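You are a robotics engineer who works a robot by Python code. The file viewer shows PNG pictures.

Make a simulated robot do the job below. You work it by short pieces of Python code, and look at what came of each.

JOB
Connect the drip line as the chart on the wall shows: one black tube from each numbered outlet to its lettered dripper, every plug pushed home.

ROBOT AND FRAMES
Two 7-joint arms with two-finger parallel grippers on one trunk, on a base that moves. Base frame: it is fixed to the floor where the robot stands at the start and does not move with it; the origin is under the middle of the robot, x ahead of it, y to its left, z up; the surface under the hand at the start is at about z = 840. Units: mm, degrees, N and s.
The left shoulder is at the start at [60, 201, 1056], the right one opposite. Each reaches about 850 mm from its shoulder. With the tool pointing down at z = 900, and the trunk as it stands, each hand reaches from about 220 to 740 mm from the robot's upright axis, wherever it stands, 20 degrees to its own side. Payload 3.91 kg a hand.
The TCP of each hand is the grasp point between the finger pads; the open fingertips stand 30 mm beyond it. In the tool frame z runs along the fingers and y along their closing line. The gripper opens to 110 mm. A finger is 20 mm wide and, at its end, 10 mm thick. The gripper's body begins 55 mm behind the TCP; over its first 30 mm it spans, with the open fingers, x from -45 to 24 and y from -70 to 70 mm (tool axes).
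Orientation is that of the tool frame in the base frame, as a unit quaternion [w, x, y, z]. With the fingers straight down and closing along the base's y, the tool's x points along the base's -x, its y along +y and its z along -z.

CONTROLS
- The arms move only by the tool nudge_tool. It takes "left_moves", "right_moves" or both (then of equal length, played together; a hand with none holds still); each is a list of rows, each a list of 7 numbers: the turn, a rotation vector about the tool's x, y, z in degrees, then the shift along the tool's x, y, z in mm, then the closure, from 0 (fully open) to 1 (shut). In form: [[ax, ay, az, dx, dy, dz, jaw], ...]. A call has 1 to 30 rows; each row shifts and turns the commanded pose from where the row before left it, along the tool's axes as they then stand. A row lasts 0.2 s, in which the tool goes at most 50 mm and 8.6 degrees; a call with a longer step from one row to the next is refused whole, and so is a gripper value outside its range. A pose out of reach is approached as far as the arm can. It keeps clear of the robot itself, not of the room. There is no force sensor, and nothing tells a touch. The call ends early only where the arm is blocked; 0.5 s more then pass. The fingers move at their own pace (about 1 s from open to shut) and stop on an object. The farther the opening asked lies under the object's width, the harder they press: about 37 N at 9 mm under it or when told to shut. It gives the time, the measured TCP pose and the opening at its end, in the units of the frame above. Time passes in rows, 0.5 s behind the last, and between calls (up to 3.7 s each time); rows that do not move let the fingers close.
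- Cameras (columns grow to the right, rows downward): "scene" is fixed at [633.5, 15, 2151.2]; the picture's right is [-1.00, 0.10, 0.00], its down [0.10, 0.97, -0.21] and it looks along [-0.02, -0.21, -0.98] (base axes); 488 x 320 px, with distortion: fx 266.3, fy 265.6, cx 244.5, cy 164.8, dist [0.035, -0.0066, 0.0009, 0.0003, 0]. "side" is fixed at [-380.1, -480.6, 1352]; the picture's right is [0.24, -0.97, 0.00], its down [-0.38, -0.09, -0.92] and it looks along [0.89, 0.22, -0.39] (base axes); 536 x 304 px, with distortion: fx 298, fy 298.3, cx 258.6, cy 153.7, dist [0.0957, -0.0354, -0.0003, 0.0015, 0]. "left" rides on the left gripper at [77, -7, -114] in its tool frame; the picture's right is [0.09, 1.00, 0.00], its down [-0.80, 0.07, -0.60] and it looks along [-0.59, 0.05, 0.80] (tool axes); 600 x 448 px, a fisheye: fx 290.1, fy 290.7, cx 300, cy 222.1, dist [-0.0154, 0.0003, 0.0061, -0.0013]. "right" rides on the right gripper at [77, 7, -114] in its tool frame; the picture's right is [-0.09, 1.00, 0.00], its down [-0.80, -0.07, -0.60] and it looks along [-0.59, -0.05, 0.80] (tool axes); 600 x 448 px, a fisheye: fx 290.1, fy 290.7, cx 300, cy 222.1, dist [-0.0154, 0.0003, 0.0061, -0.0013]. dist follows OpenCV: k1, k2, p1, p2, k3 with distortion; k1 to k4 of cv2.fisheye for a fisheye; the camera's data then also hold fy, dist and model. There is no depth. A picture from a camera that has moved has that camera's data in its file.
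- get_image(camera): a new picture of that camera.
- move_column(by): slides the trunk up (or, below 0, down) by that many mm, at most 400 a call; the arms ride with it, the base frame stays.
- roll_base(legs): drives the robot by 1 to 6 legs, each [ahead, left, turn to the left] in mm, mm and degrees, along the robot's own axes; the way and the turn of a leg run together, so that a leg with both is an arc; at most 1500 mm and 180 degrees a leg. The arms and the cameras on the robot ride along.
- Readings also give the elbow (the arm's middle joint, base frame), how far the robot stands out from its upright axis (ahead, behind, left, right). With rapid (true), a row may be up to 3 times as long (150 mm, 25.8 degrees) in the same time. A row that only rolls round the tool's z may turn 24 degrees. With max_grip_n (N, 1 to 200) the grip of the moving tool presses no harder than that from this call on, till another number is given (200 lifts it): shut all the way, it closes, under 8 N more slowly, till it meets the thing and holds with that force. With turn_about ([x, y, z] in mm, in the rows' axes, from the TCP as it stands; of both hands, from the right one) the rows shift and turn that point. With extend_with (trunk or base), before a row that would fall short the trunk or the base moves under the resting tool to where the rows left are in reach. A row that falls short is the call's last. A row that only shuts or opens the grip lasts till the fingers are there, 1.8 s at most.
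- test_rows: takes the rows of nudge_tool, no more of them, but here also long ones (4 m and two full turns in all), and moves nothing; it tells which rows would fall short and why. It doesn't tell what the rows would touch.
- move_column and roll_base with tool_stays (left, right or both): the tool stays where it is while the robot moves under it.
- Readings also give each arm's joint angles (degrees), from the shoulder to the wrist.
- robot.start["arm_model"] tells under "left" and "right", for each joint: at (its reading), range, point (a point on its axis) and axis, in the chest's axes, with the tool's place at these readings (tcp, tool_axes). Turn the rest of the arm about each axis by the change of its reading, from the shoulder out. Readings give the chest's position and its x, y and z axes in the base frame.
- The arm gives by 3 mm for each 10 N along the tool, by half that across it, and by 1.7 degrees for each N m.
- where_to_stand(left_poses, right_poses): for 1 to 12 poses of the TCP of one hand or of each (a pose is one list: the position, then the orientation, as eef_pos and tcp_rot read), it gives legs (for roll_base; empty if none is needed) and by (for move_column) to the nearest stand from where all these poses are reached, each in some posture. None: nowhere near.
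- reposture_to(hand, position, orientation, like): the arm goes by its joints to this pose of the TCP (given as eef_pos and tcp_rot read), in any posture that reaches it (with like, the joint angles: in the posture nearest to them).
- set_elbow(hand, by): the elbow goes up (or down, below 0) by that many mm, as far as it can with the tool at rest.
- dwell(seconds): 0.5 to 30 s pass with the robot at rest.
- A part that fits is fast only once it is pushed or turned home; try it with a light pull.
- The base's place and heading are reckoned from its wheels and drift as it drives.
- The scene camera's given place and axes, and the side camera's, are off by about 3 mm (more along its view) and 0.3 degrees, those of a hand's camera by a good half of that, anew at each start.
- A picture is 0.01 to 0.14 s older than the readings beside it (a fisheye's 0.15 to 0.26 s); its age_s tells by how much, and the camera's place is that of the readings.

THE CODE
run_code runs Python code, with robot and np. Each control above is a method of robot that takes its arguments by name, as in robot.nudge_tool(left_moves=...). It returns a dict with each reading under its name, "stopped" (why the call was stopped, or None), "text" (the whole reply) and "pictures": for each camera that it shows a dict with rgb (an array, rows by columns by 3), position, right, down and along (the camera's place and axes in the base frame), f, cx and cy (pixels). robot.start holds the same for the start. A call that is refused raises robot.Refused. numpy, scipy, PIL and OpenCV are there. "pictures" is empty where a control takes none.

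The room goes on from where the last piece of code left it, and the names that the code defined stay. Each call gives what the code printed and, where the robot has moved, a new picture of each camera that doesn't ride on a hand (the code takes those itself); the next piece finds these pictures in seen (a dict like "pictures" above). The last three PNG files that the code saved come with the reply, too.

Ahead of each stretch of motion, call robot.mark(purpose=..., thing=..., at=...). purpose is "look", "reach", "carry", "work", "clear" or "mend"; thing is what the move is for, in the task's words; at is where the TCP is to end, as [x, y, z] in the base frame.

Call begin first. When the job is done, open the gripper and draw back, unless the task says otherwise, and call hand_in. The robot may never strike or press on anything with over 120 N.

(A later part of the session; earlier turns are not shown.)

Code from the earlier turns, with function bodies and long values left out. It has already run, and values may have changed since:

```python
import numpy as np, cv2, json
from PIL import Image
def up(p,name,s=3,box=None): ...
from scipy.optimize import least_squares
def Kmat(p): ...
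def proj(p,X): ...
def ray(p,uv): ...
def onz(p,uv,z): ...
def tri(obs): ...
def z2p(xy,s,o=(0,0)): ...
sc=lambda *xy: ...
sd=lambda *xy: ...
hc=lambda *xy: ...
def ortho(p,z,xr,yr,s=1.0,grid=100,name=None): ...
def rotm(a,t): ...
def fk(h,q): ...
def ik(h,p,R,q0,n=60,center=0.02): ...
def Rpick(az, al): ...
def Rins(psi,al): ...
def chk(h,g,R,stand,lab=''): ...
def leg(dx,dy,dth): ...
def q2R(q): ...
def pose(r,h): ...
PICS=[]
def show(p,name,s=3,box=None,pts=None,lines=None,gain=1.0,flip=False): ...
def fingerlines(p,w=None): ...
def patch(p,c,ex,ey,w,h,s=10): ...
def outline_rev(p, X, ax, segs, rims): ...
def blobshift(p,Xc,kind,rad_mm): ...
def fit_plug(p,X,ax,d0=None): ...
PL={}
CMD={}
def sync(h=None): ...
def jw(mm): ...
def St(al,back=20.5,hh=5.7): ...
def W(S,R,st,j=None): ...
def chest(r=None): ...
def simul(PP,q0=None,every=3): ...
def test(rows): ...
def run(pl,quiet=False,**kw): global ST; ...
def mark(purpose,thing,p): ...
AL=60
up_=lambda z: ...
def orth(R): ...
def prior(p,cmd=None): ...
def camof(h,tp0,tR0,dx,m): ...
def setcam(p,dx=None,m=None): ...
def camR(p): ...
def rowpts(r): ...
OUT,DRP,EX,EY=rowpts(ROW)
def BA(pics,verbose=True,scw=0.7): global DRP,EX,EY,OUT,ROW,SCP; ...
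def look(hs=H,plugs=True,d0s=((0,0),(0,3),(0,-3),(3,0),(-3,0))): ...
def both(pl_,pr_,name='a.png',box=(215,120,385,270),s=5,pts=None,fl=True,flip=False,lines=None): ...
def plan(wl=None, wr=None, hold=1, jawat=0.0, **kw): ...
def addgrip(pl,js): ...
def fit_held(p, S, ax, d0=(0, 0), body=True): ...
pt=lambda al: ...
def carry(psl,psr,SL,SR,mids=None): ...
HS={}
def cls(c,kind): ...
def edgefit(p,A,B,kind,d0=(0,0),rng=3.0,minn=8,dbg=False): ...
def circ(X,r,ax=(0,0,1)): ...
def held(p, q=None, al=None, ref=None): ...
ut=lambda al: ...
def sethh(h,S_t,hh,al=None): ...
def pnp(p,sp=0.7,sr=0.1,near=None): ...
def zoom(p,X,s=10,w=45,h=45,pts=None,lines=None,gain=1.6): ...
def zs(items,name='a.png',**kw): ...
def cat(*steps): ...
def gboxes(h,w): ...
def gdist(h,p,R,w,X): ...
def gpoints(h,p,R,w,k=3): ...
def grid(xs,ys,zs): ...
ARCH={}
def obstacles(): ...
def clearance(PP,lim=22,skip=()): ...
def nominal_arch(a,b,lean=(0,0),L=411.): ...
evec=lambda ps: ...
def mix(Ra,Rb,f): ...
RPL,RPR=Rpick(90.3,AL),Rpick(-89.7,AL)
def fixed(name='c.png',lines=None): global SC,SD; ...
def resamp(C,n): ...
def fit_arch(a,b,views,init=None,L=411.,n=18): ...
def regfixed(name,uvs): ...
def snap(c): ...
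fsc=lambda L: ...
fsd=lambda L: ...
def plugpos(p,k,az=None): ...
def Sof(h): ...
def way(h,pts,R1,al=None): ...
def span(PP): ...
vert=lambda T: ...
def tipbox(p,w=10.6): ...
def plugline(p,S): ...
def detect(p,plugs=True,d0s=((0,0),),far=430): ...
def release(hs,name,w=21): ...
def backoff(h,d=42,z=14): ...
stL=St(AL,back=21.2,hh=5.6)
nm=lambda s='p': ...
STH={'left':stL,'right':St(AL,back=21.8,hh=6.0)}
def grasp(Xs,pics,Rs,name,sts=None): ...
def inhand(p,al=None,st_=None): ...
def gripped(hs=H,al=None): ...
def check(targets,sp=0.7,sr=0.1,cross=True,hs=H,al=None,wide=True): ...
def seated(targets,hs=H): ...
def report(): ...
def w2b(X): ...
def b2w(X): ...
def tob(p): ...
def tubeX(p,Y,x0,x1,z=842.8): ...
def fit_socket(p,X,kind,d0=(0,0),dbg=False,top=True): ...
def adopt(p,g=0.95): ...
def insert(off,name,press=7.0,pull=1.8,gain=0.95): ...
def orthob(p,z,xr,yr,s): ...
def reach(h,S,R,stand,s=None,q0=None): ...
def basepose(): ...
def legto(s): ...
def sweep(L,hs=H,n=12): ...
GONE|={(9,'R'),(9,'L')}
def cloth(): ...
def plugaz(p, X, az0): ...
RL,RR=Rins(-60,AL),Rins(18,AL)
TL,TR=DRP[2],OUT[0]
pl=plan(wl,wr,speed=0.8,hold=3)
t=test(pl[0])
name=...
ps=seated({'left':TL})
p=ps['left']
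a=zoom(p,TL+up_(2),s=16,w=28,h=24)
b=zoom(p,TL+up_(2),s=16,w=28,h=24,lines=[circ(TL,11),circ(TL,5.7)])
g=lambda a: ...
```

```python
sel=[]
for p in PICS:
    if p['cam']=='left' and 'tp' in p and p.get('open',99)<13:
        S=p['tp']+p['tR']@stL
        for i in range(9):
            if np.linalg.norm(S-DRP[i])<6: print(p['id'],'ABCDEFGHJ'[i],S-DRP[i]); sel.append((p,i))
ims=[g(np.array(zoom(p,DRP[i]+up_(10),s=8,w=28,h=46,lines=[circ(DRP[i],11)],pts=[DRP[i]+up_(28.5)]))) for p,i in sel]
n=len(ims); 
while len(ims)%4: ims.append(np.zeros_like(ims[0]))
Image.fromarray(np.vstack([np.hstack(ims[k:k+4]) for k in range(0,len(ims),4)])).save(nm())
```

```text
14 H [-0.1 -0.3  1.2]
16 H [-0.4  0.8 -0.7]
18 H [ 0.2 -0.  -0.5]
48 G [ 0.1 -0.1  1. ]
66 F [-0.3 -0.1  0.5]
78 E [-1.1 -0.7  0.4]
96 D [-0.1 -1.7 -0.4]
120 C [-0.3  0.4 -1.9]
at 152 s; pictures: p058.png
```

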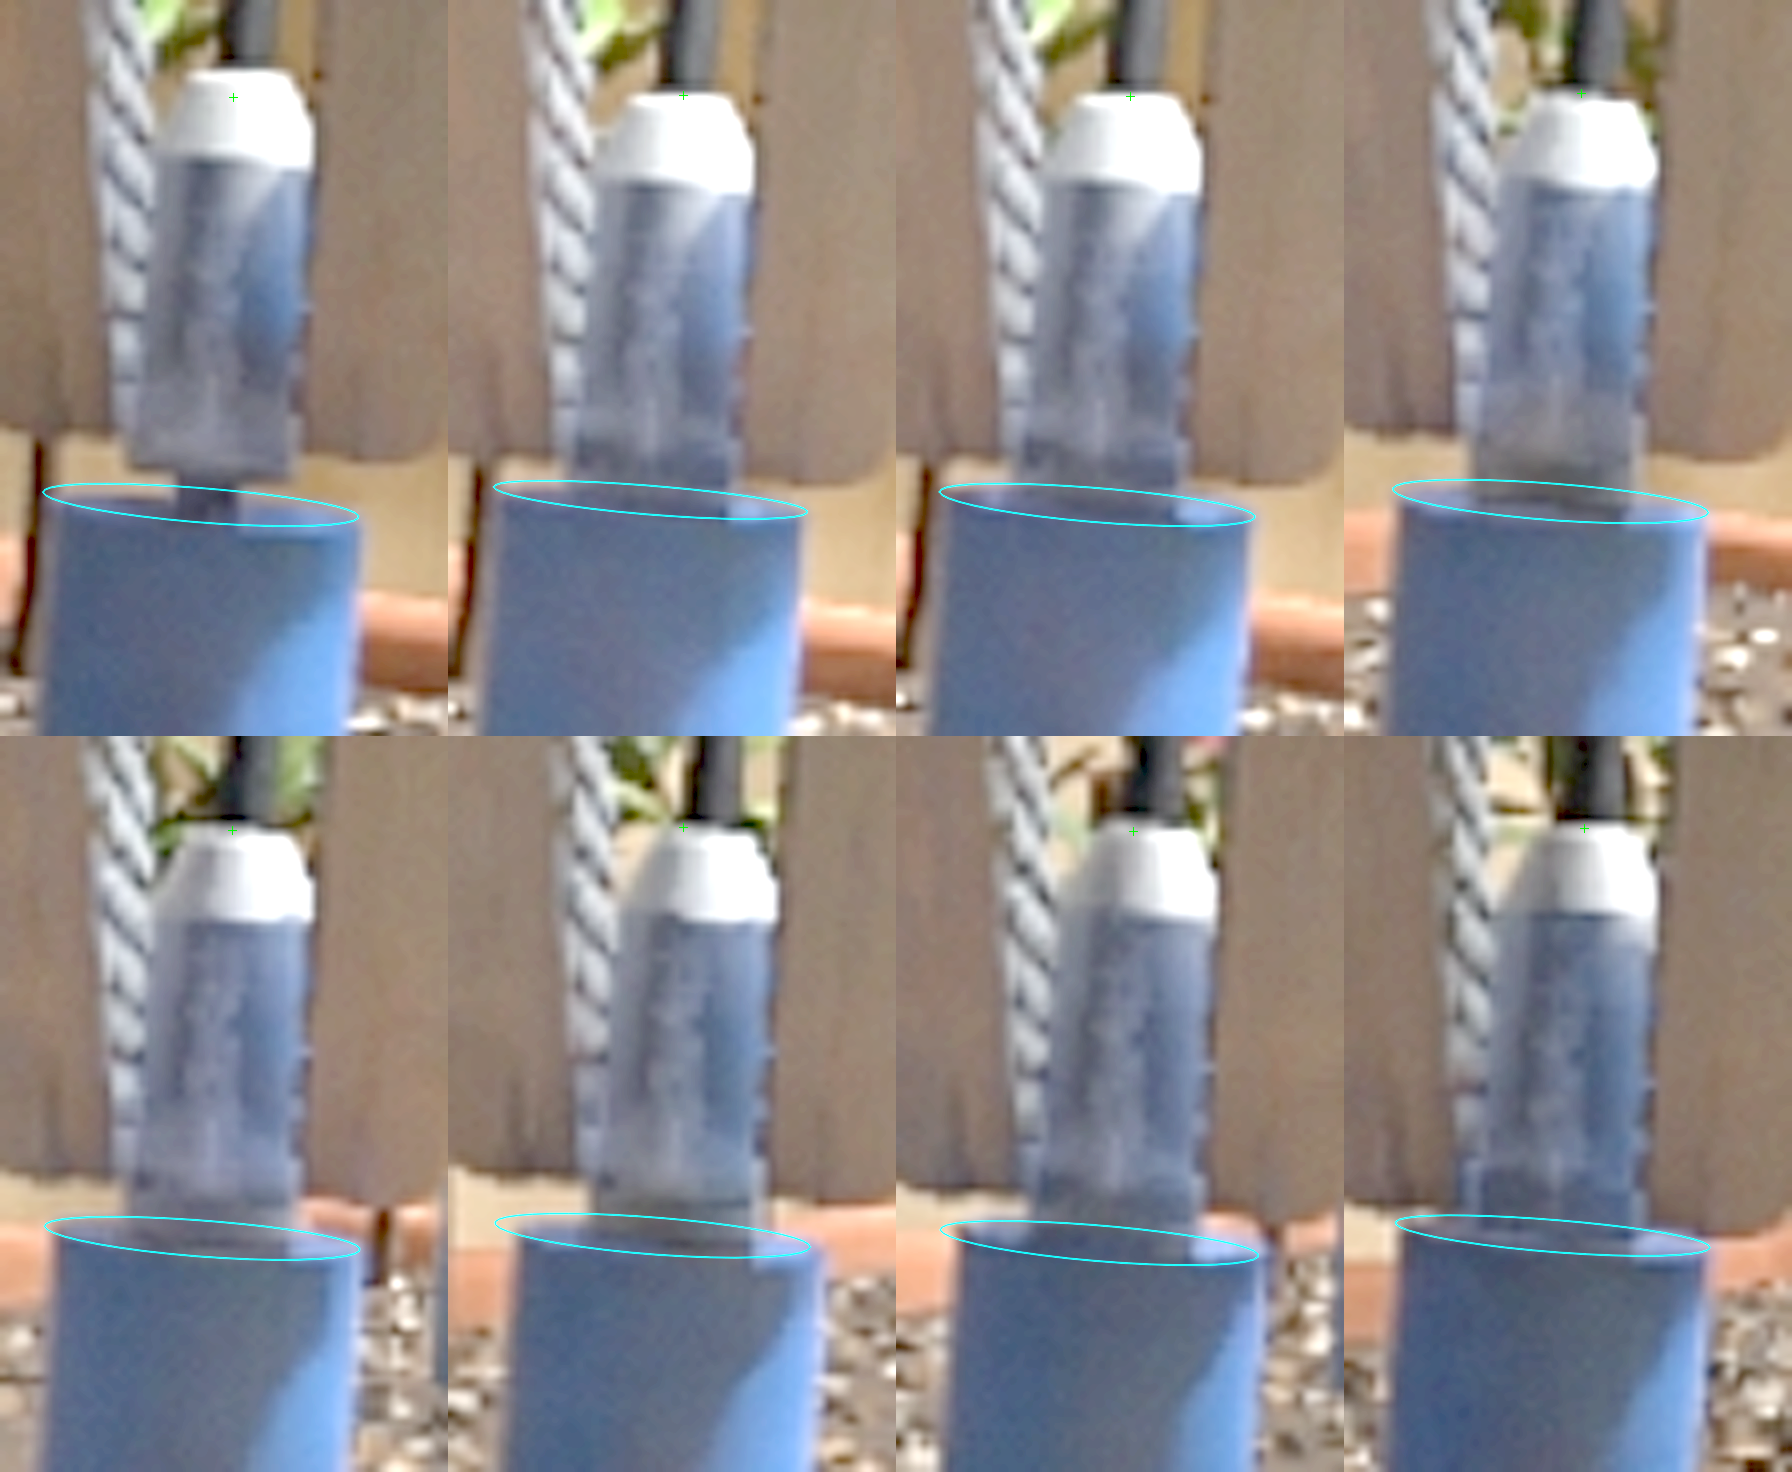

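```python
release(['left'],name,19)
p=look(['left'])[0]; pnp(p,1.0,0.2); adopt(p)
TLy=TL[1]
wl=[backoff('left',45,16), W([765,TLy+160,1015],Rins(-60,AL),stL), W([720,TLy+265,1000],Rins(-60,AL),stL), None]
wr=[None, W([668,437,935],RR,HS['right']), W(TR+[-12,-8,32],RR,HS['right']), W(TR+up_(16),RR,HS['right'])]
pl=plan(wl,wr,speed=0.8,hold=3); clearance(pl[1]); simul(pl[1]); print(test(pl[0]))
```

```text
left 122 [('d', 1), ('d', 3)]
 pnp left [ 0.96  0.29  0.11 -0.15 -0.02  0.09] n 2 rms 0.06 max 0.1 est-cmd [0.95 0.94 0.87]
  near: left sockets row 0 / 13 14 tip [821. 371. 948.] 
  near: right sockets row 9 / 13 20 tip [731. 502. 884.] 
  hand-hand min 54 at row 0
left 2 [ 47.  60.  64.  71. -18.  48. -69.] e0 wrist [ 694.  613. 1107.]
left 5 [ 57.  55.  67.  67. -12.  61. -75.] e0 wrist [ 658.  712. 1143.]
left 8 [ 65.  55.  67.  60.  -9.  72. -84.] e0 wrist [ 619.  803. 1130.]
left 11 [ 64.  54.  64.  60.  -6.  72. -85.] e0 wrist [ 618.  805. 1130.]
left 12 [ 64.  54.  64.  60.  -6.  72. -86.] e0 wrist [ 618.  805. 1130.]
right 2 [ -26.   63.   31.   99. -127.   59.  116.] e0 wrist [ 469.  362. 1065.]
right 5 [ -29.   64.   28.   93. -125.   57.  115.] e0 wrist [ 481.  382. 1063.]
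right 8 [ -35.   75.   23.   72. -119.   49.  107.] e0 wrist [ 531.  443. 1042.]
right 11 [ -37.   77.   19.   69. -117.   46.  107.] e0 wrist [ 540.  450. 1030.]
right 12 [ -38.   77.   18.   69. -116.   45.  108.] e0 wrist [ 540.  450. 1030.]
every row is in reach
at 154 s; pictures: scene, side
```

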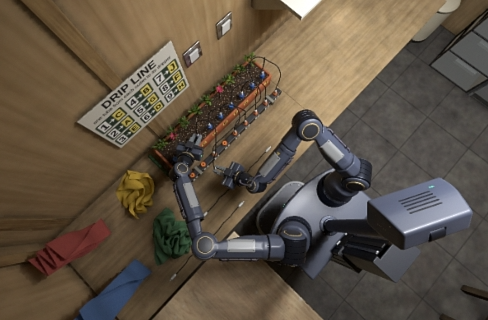

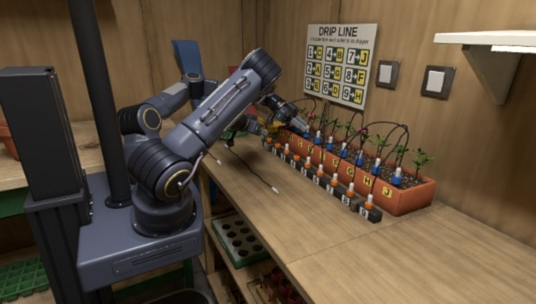

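```python
mark('carry',name,pl[1]['right'][-1][0]); run(pl)
ps,off=check({'right':TR}); fixed(nm())
```

```text
left tcp [ 704.9  651.4 1027. ] meas-cmd [-2.4  0.1 -0.5] open 18.6 q [67.4, 58.2, 74.7, 61.6, -16.4, 72.1, -80.2] elbow [ 305.  746. 1135.]
right tcp [710.7 503.3 928.9] meas-cmd [ 1.5 -1.2  1.1] open 10.9 q [-30.7, 79.2, 30.9, 69.1, -124.1, 52.5, 102.4] elbow [ 483.  171. 1172.]
chest [ 138.   238.4 1056.1] t 156.8
left 123 [('o', 0)]
right 124 [('o', 0), ('o', 1), ('o', 2), ('d', 1), ('d', 2), ('d', 3)]
 pnp left [ 0.48  0.38 -0.36  0.04 -0.02  0.03] n 1 rms 0.13 max 0.2 est-cmd [-1.86  1.09 -0.68]
 pnp right [-0.24 -0.43  0.69 -0.04  0.01 -0.12] n 6 rms 0.33 max 0.8 est-cmd [ 1.07 -1.12  2.39]
   right in tool [11.4 -0.1 36.2] was [11.4 -0.1 36.2]
right shoulder - socket [ 1.  -1.1 18.4]
at 157 s; pictures: scene, side, p059.png, p060.png, p061.png
```

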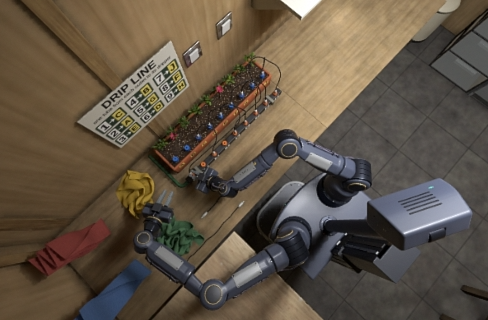

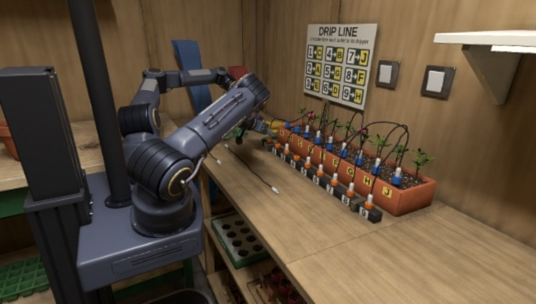

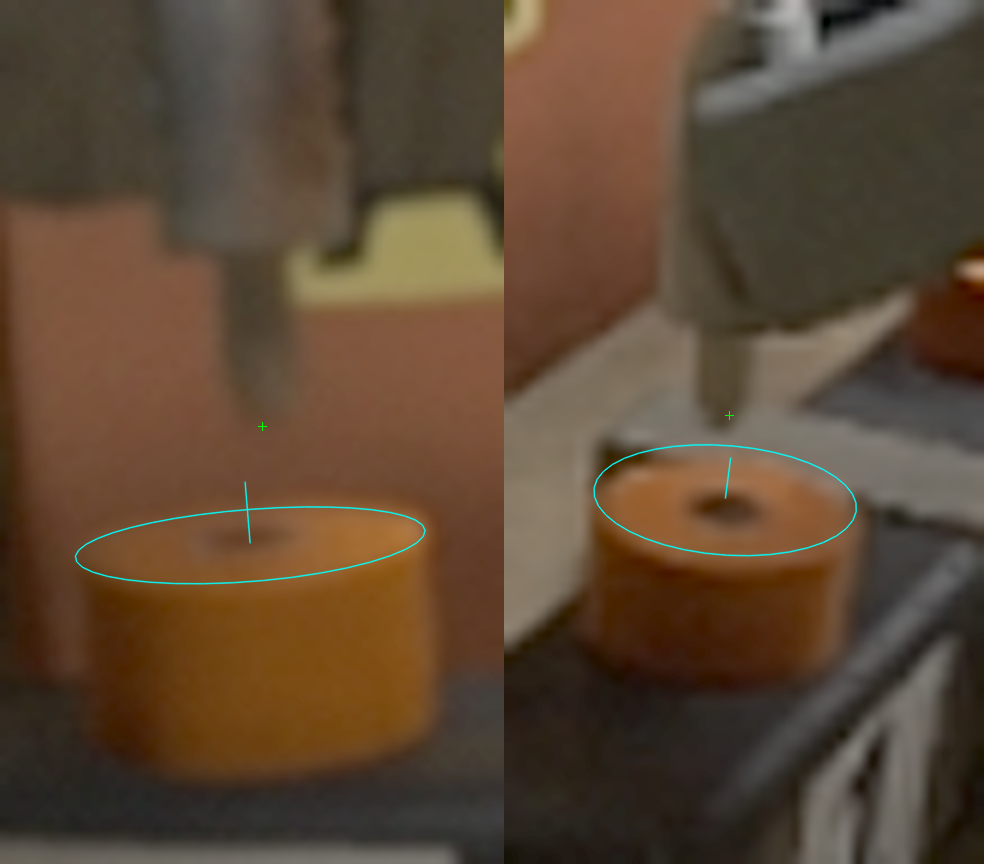

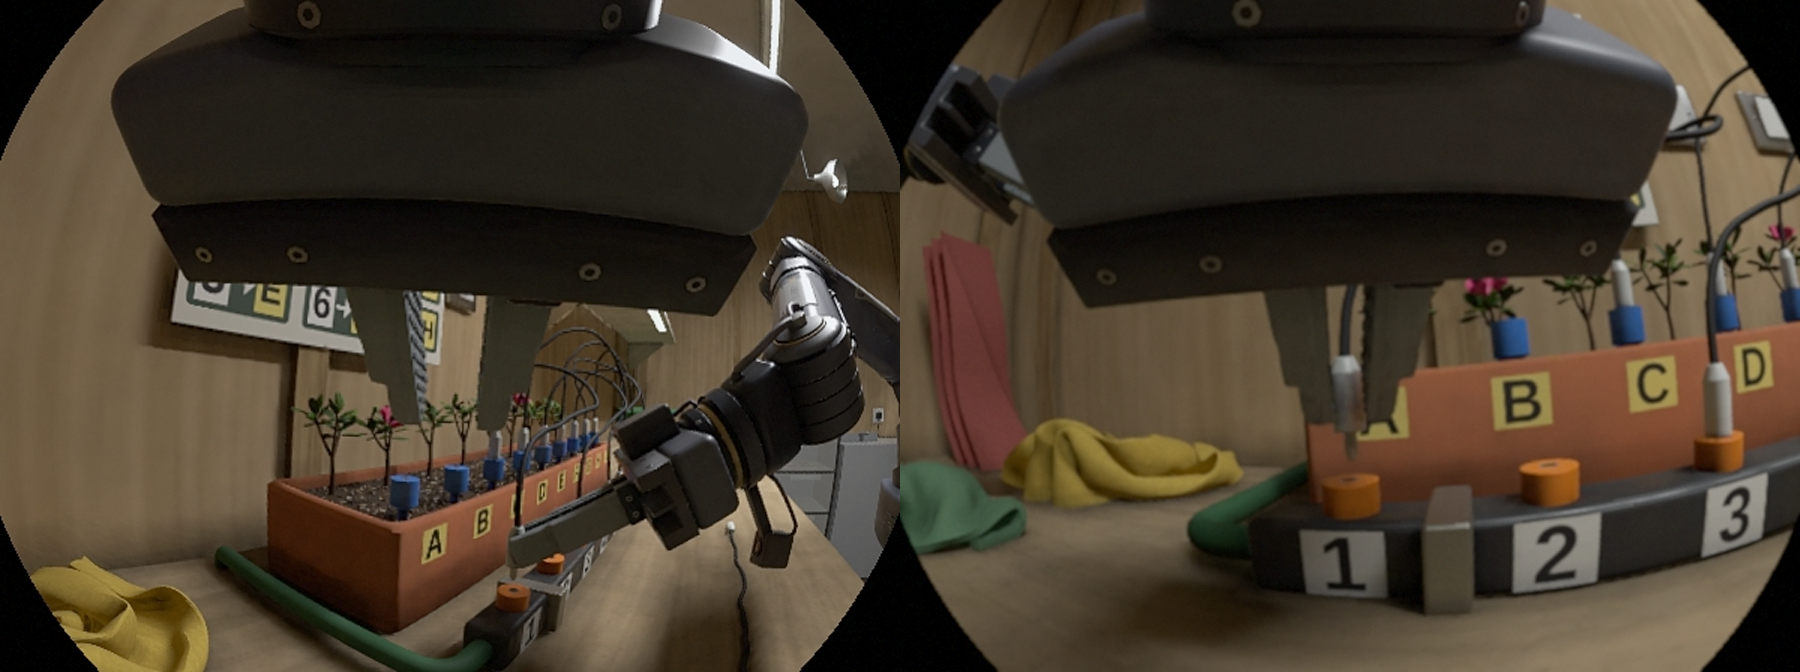

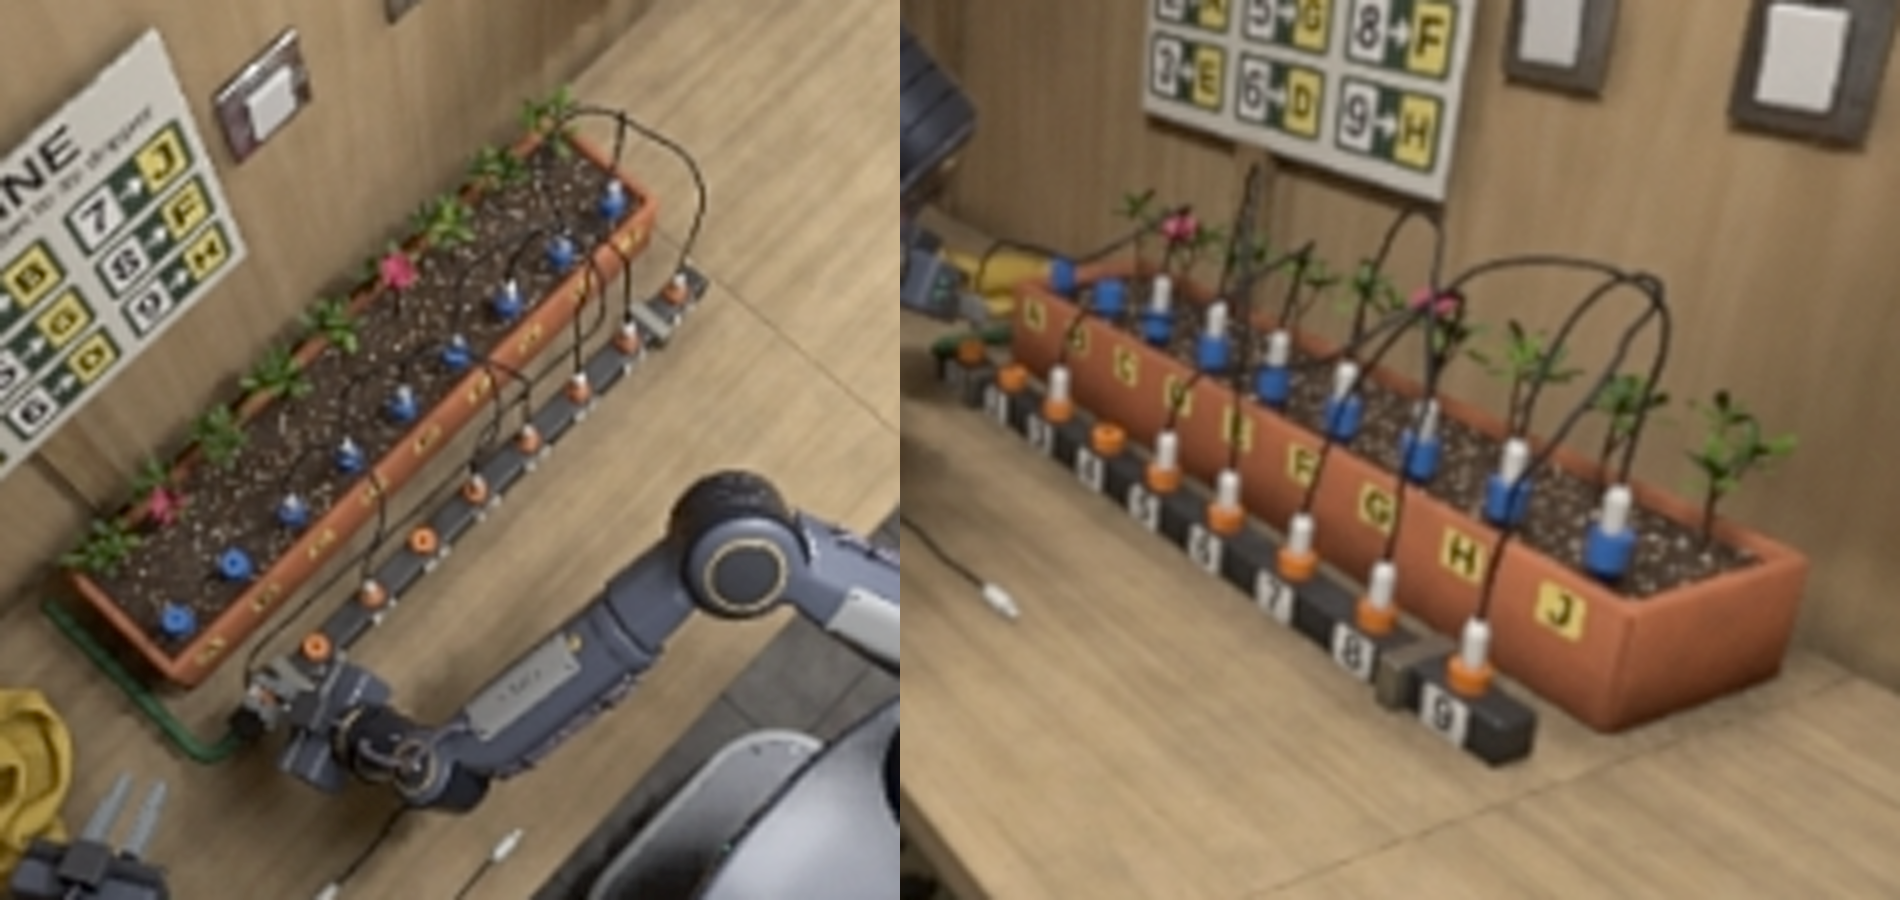

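```python
def byeye(T,views):
    # views: (pic, zoom scale, (hole x,y), (tip x,y)) in the zoomed picture -> shoulder minus socket
    def f(d):
        return np.concatenate([(proj(p,T+d)[0]-proj(p,T)[0])-(np.array(t,float)-np.array(hh,float))/s for p,s,hh,t in views])
    r=least_squares(f,np.array([0,0,5.])); print('offset',r.x+up_(11),'res px',r.fun); return r.x+up_(11)
o=byeye(TR,[(ps['right'],9,(252,541),(267,420)),(ps['left'],12,(727,510),(722,428))])
if np.linalg.norm(o[:2]-[1.8,-1.0])<0.8:
    insert({'right':o},name); ps=seated({'right':TR})
```

```text
offset [-1.9  1.   3.6] res px [-0.   0.1 -0.  -0.2]
at 157 s; pictures: none, as the robot has not moved
```

```python
def byeye(T,views):
    def f(d):
        return np.concatenate([(proj(p,T+d)[0]-proj(p,T)[0])+(np.array(t,float)-np.array(hh,float))/s for p,s,hh,t in views])
    r=least_squares(f,np.array([0,0,5.])); print('offset',r.x+up_(11),'res px',r.fun); return r.x+up_(11)
o=byeye(TR,[(ps['right'],9,(252,541),(267,420)),(ps['left'],12,(727,510),(722,428))])
if np.linalg.norm(o[:2]-[1.8,-1.0])<0.8:
    insert({'right':o},name); ps=seated({'right':TR})
```

```text
offset [ 1.9 -1.1 18.4] res px [ 0.  -0.1  0.   0.3]
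left tcp [ 705.1  651.5 1026.9] meas-cmd [-2.2  0.1 -0.6] open 18.6 q [67.4, 58.2, 74.6, 61.6, -16.4, 72.1, -80.2] elbow [ 305.  746. 1135.]
right tcp [709.7 503.9 911.8] meas-cmd [ 2.3 -1.7  0.6] open 10.9 q [-30.3, 81.5, 31.0, 68.7, -126.4, 52.8, 104.0] elbow [ 486.  177. 1162.]
chest [ 138.   238.5 1056.5] t 159.7
left 127 [('o', 0), ('d', 0)]
right 128 [('o', 0), ('o', 1), ('d', 2), ('d', 3)]
 pnp left [ 0.26  0.82  0.45  0.02 -0.12  0.06] n 2 rms 0.26 max 0.4 est-cmd [-1.94  1.54  0.08]
 pnp right [ 0.58 -0.08  0.19  0.33  0.13  0.18] n 4 rms 0.21 max 0.5 est-cmd [ 1.55 -1.    0.78]
right shoulder (if not slipped) - socket [-0.4  0.2  0.1]
at 160 s; pictures: scene, side, p062.png
```

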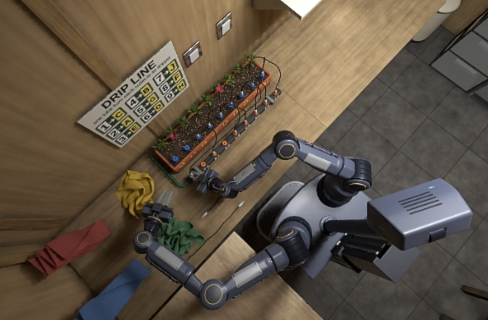

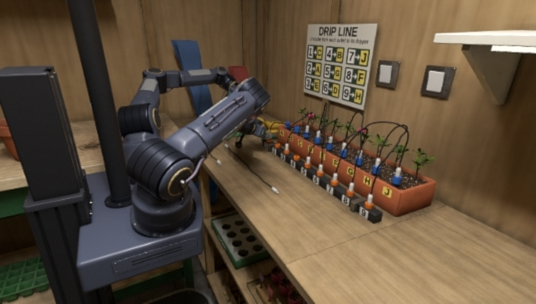

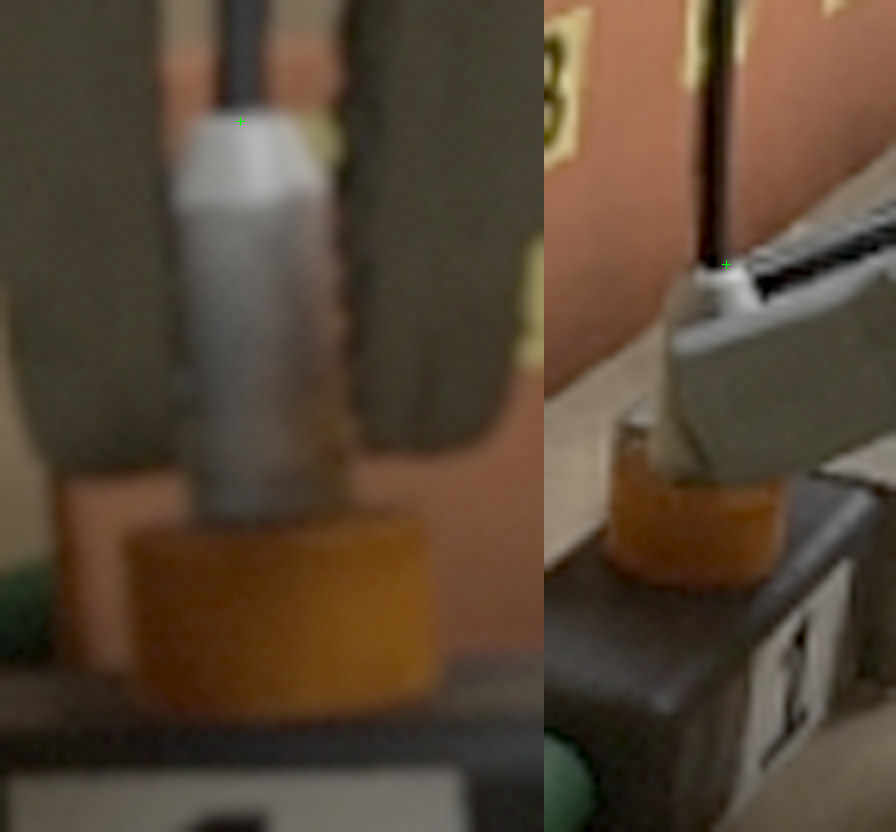

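```python
def cmp_(h,TT,last=8):
    sel=[]
    for p in PICS:
        if p['cam']==h and 'tp' in p and p.get('open',99)<13:
            S=p['tp']+p['tR']@STH[h]
            for i in range(9):
                if np.linalg.norm(S-TT[i])<6: print(p['id'],i+1,S-TT[i]); sel.append((p,i))
    sel=sel[-last:]
    ims=[g(np.array(zoom(p,TT[i]+up_(10),s=8,w=28,h=46,lines=[circ(TT[i],11)],pts=[TT[i]+up_(28.5)]))) for p,i in sel]
    while len(ims)%4: ims.append(np.zeros_like(ims[0]))
    Image.fromarray(np.vstack([np.hstack(ims[k:k+4]) for k in range(0,len(ims),4)])).save(nm())
cmp_('right',OUT)
```

```text
15 9 [ 0.3  1.  -1.3]
17 9 [-0.7  0.3 -2.7]
19 9 [-0.7  0.3 -2.1]
55 5 [-0.1  0.4 -0.2]
67 8 [-0.8 -0.  -0.8]
85 3 [-0.6  0.3  0.4]
97 6 [-1.1  0.2  1.7]
128 1 [-1.   0.1 -0. ]
at 160 s; pictures: p063.png
```

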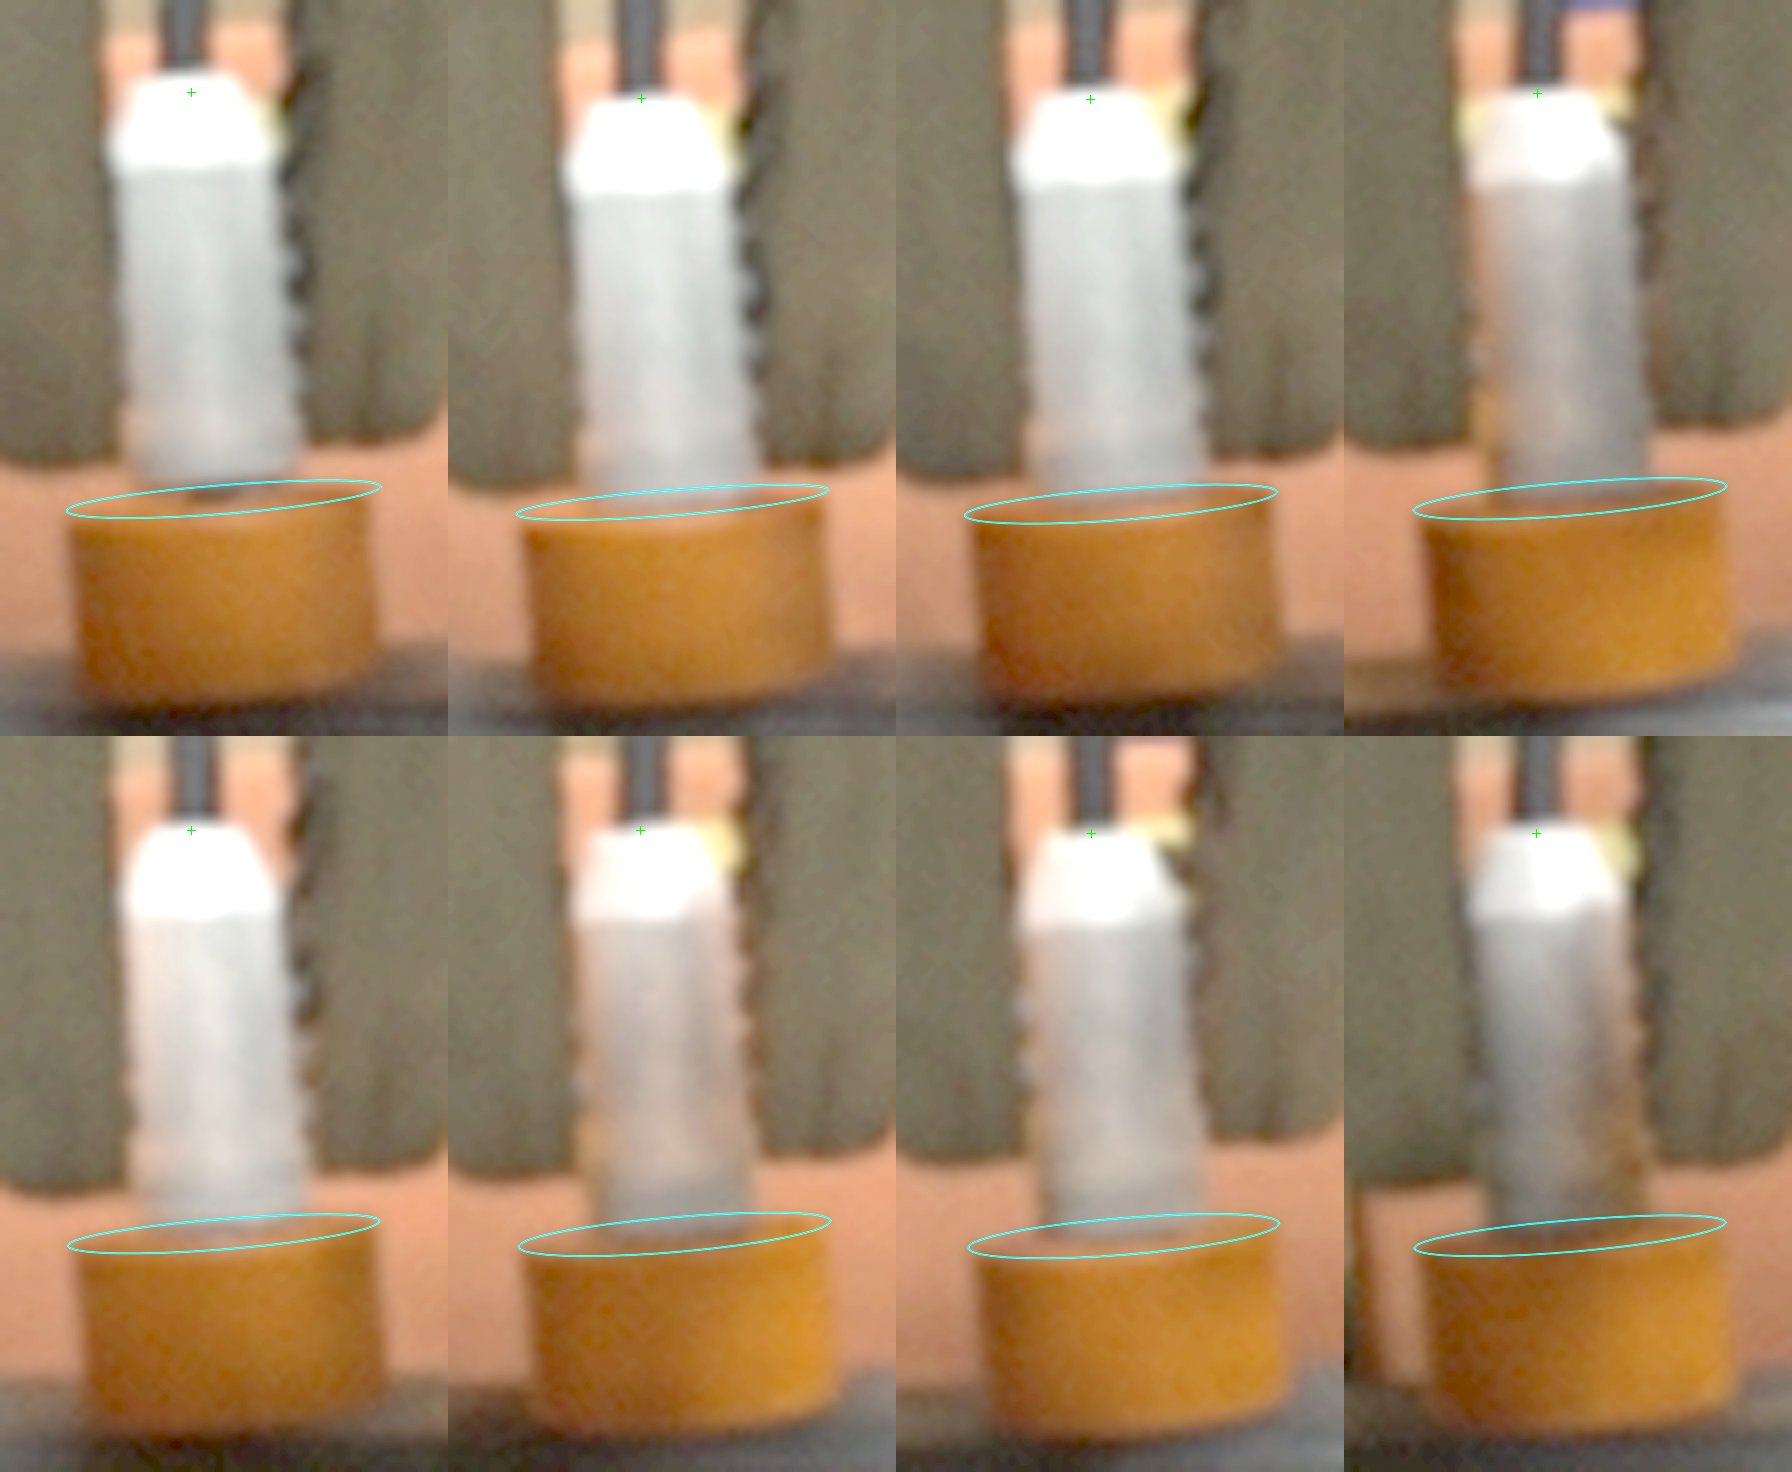

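```python
release(['right'],name,21)
p=look(['right'])[0]; pnp(p,1.0,0.2); adopt(p)
ARCH['1C']=ARCH['3E']+(OUT[0]-OUT[2])
print(ARCH.keys(), GONE)
print([(p['id'],p['cam'],round(p['open'],1),np.round(p['tp'])) for p in PICS[86:116] if 'open' in p])
print(PL[(5,'L')],PL[(5,'R')],PL[(8,'L')],PL[(8,'R')]); print(RPL,RPR)
```

```text
right 129 [('o', 0), ('o', 1), ('o', 2), ('d', 2), ('d', 3)]
 pnp right [ 0.17 -0.71  0.6  -0.03  0.52  0.14] n 5 rms 0.33 max 0.6 est-cmd [ 1.83 -0.88  3.2 ]
dict_keys(['9H', '7J', '5G', '8F', '3E', '6D', '1C']) {(3, 'L'), (9, 'R'), (4, 'R'), (7, 'R'), (2, 'R'), (6, 'L'), (1, 'L'), (3, 'R'), (6, 'R'), (1, 'R'), (4, 'L'), (9, 'L'), (7, 'L'), (2, 'L')}
[(86, 'left', 17.7, array([497., 229., 908.])), (87, 'right', 18.5, array([ 501., -186.,  907.])), (90, 'left', 10.4, array([502., 237., 871.])), (91, 'right', 10.6, array([ 501., -180.,  871.])), (92, 'left', 10.4, array([822., 317., 989.])), (93, 'right', 10.6, array([714., 134., 932.])), (96, 'left', 10.4, array([820., 311., 975.])), (97, 'right', 10.6, array([710., 136., 914.])), (101, 'left', 20.7, array([351., 781., 980.])), (102, 'right', 20.6, array([565., 406., 954.])), (103, 'right', 20.6, array([668., 475., 906.])), (106, 'right', 10.9, array([667., 474., 873.])), (109, 'left', 20.7, array([632., 560., 981.])), (110, 'right', 10.9, array([620., 155., 882.])), (111, 'left', 20.7, array([647., 573., 904.])), (112, 'left', 10.7, array([647., 577., 872.])), (113, 'right', 10.9, array([621., 156., 883.])), (114, 'left', 10.7, array([647., 577., 872.])), (115, 'right', 10.9, array([621., 156., 883.]))]
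[560.3 620.1 846.7] [562.8 144.6 846.7] [463.  910.  846.7] [469.7 437.6 846.7]
[[-0.   1.  -0. ]
 [ 0.9  0.   0.5]
 [ 0.5  0.  -0.9]] [[ 0.  -1.   0. ]
 [-0.9 -0.  -0.5]
 [ 0.5  0.  -0.9]]
at 161 s; pictures: scene, side
```

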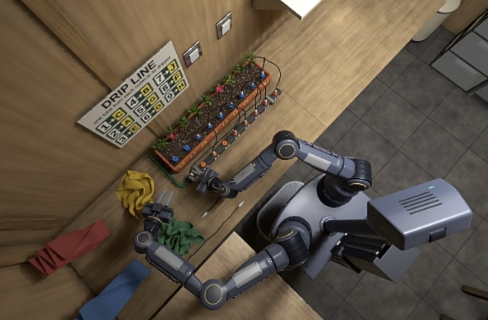

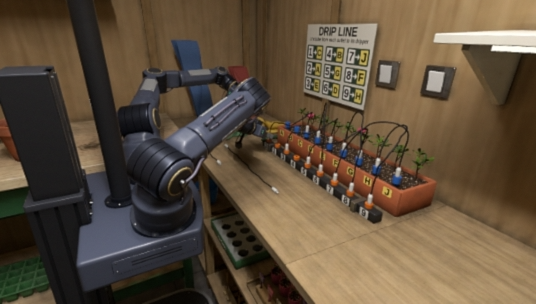

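```python
name='black tube from outlet 4 to dripper B'
R0r=CMD['right'][1]; R0l=CMD['left'][1]
wr=[backoff('right',45,14), W([625,400,955],mix(R0r,RPR,0.25),STH['right']), W([578,240,950],mix(R0r,RPR,0.7),STH['right']), W(PL[(5,'R')]+[0,8,62],RPR,STH['right']), W(PL[(5,'R')]+up_(36),RPR,STH['right'])]
wl=[None, W([690,648,992],mix(R0l,RPL,0.22),stL,jw(21)), W([610,645,960],mix(R0l,RPL,0.7),stL), W(PL[(5,'L')]+[3,3,62],RPL,stL), W(PL[(5,'L')]+up_(36),RPL,stL)]
pl=plan(wl,wr,speed=0.8,hold=3); clearance(pl[1]); simul(pl[1]); print(test(pl[0]))
```

```text
near: right manifold row 0 / 24 22 tip [720. 487. 872.] 
  near: right sockets row 0 / 24 16 tip [725. 506. 884.] 
  near: right arch1C row 0 / 24 15 tip [734. 512. 912.] [14, 39, 60, 73, 79, 85, 90, 93, 92, 92, 92, 93, 95, 98, 100, 102, 103, 104, 107, 115, 115, 115, 115, 115]
  hand-hand min 67 at row 19
left 2 [ 65.  55.  70.  60. -16.  74. -82.] e0 wrist [ 618.  801. 1143.]
left 5 [ 63.  47.  63.  63. -20.  75. -84.] e0 wrist [ 617.  780. 1178.]
left 8 [ 59.  38.  55.  72. -26.  72. -83.] e0 wrist [ 611.  731. 1201.]
left 11 [ 53.  30.  47.  83. -35.  68. -80.] e0 wrist [ 602.  668. 1207.]
left 14 [ 42.  26.  37.  94. -47.  65. -71.] e0 wrist [ 589.  600. 1190.]
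left 17 [ 29.  27.  28. 105. -63.  65. -56.] e0 wrist [ 574.  528. 1142.]
left 20 [ 21.  32.  20. 111. -73.  65. -44.] e0 wrist [ 561.  490. 1086.]
left 23 [ 18.  32.  16. 111. -72.  63. -44.] e0 wrist [ 561.  490. 1086.]
right 2 [ -31.   69.   29.   85. -119.   53.  104.] e0 wrist [ 494.  413. 1058.]
right 5 [-28.  54.  30.  95. -92.  48.  74.] e0 wrist [ 488.  357. 1137.]
right 8 [-22.  48.  32.  96. -71.  52.  41.] e0 wrist [ 506.  321. 1169.]
right 11 [-19.  45.  32.  95. -58.  62.  16.] e0 wrist [ 527.  298. 1183.]
right 14 [-18.  45.  29.  94. -52.  73.  -2.] e0 wrist [ 544.  285. 1176.]
right 17 [-20.  49.  23.  94. -52.  80. -16.] e0 wrist [ 559.  284. 1137.]
right 20 [-21.  53.  16.  96. -53.  79. -22.] e0 wrist [ 562.  275. 1085.]
right 23 [-23.  53.  13.  96. -51.  77. -23.] e0 wrist [ 562.  275. 1085.]
every row is in reach
at 161 s; pictures: scene, side
```

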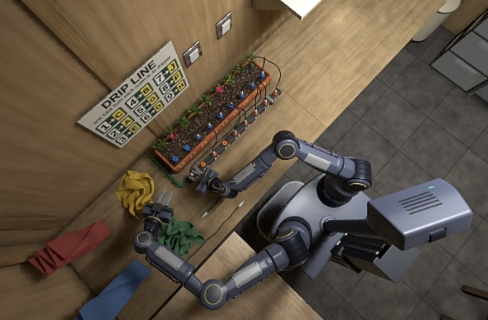

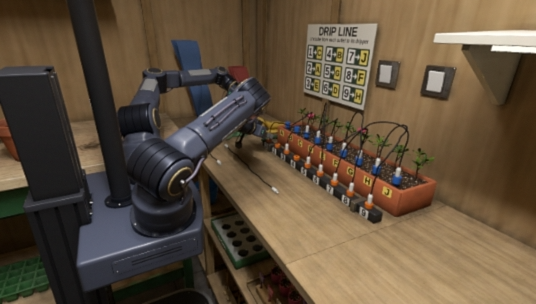

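```python
mark('reach',name,pl[1]['left'][-1][0]); run(pl)
La,Ra=look()
for p in (La,Ra): pnp(p)
A_=plugpos(La,(5,'L')); B_=plugpos(Ra,(5,'R'))
Image.fromarray(np.hstack([show(p,None,1.5,None,[X],None,1.3,True) for p,X in((La,A_),(Ra,B_))])).save(nm())
Image.fromarray(np.hstack([zoom(p,X,s=6,w=55,h=60,pts=[X],lines=[np.array([X-30*s*EY,X+12*s*EY])]) for p,X,s in((La,A_,1),(Ra,B_,-1))])).save(nm())
fixed(nm())
```

```text
left tcp [559.3 590.6 906.8] meas-cmd [-1.2 -1.9 -1.3] open 20.7 q [38.1, 38.1, 42.3, 111.7, -81.9, 76.8, -40.2] elbow [ 360.  651. 1263.]
right tcp [561.1 173.6 906.4] meas-cmd [-1.6  0.8 -1.3] open 20.7 q [-6.3, 59.8, 38.5, 96.4, -66.7, 91.6, -13.0] elbow [ 488.    5. 1228.]
chest [ 139.4  237.4 1056.8] t 165.5
left 130 [(5, 'L')]
right 131 [('o', 4), ('o', 5), ('o', 6), ('o', 7)]
 pnp left [ 0.31  2.76  0.1   0.02 -0.01 -0.  ] n 1 rms 0.06 max 0.1 est-cmd [-0.29  0.32 -0.68]
 pnp right [-2.48 -0.86 -0.33 -0.18  0.03 -0.01] n 4 rms 0.26 max 0.4 est-cmd [-3.41 -0.45 -1.24]
(5, 'L') [560.5 620.3 846.7] was [560.3 620.1 846.7] 17 0.09
(5, 'R') [562.  144.  846.7] was [562.8 144.6 846.7] 17 0.08
at 166 s; pictures: scene, side, p064.png, p065.png, p066.png
```

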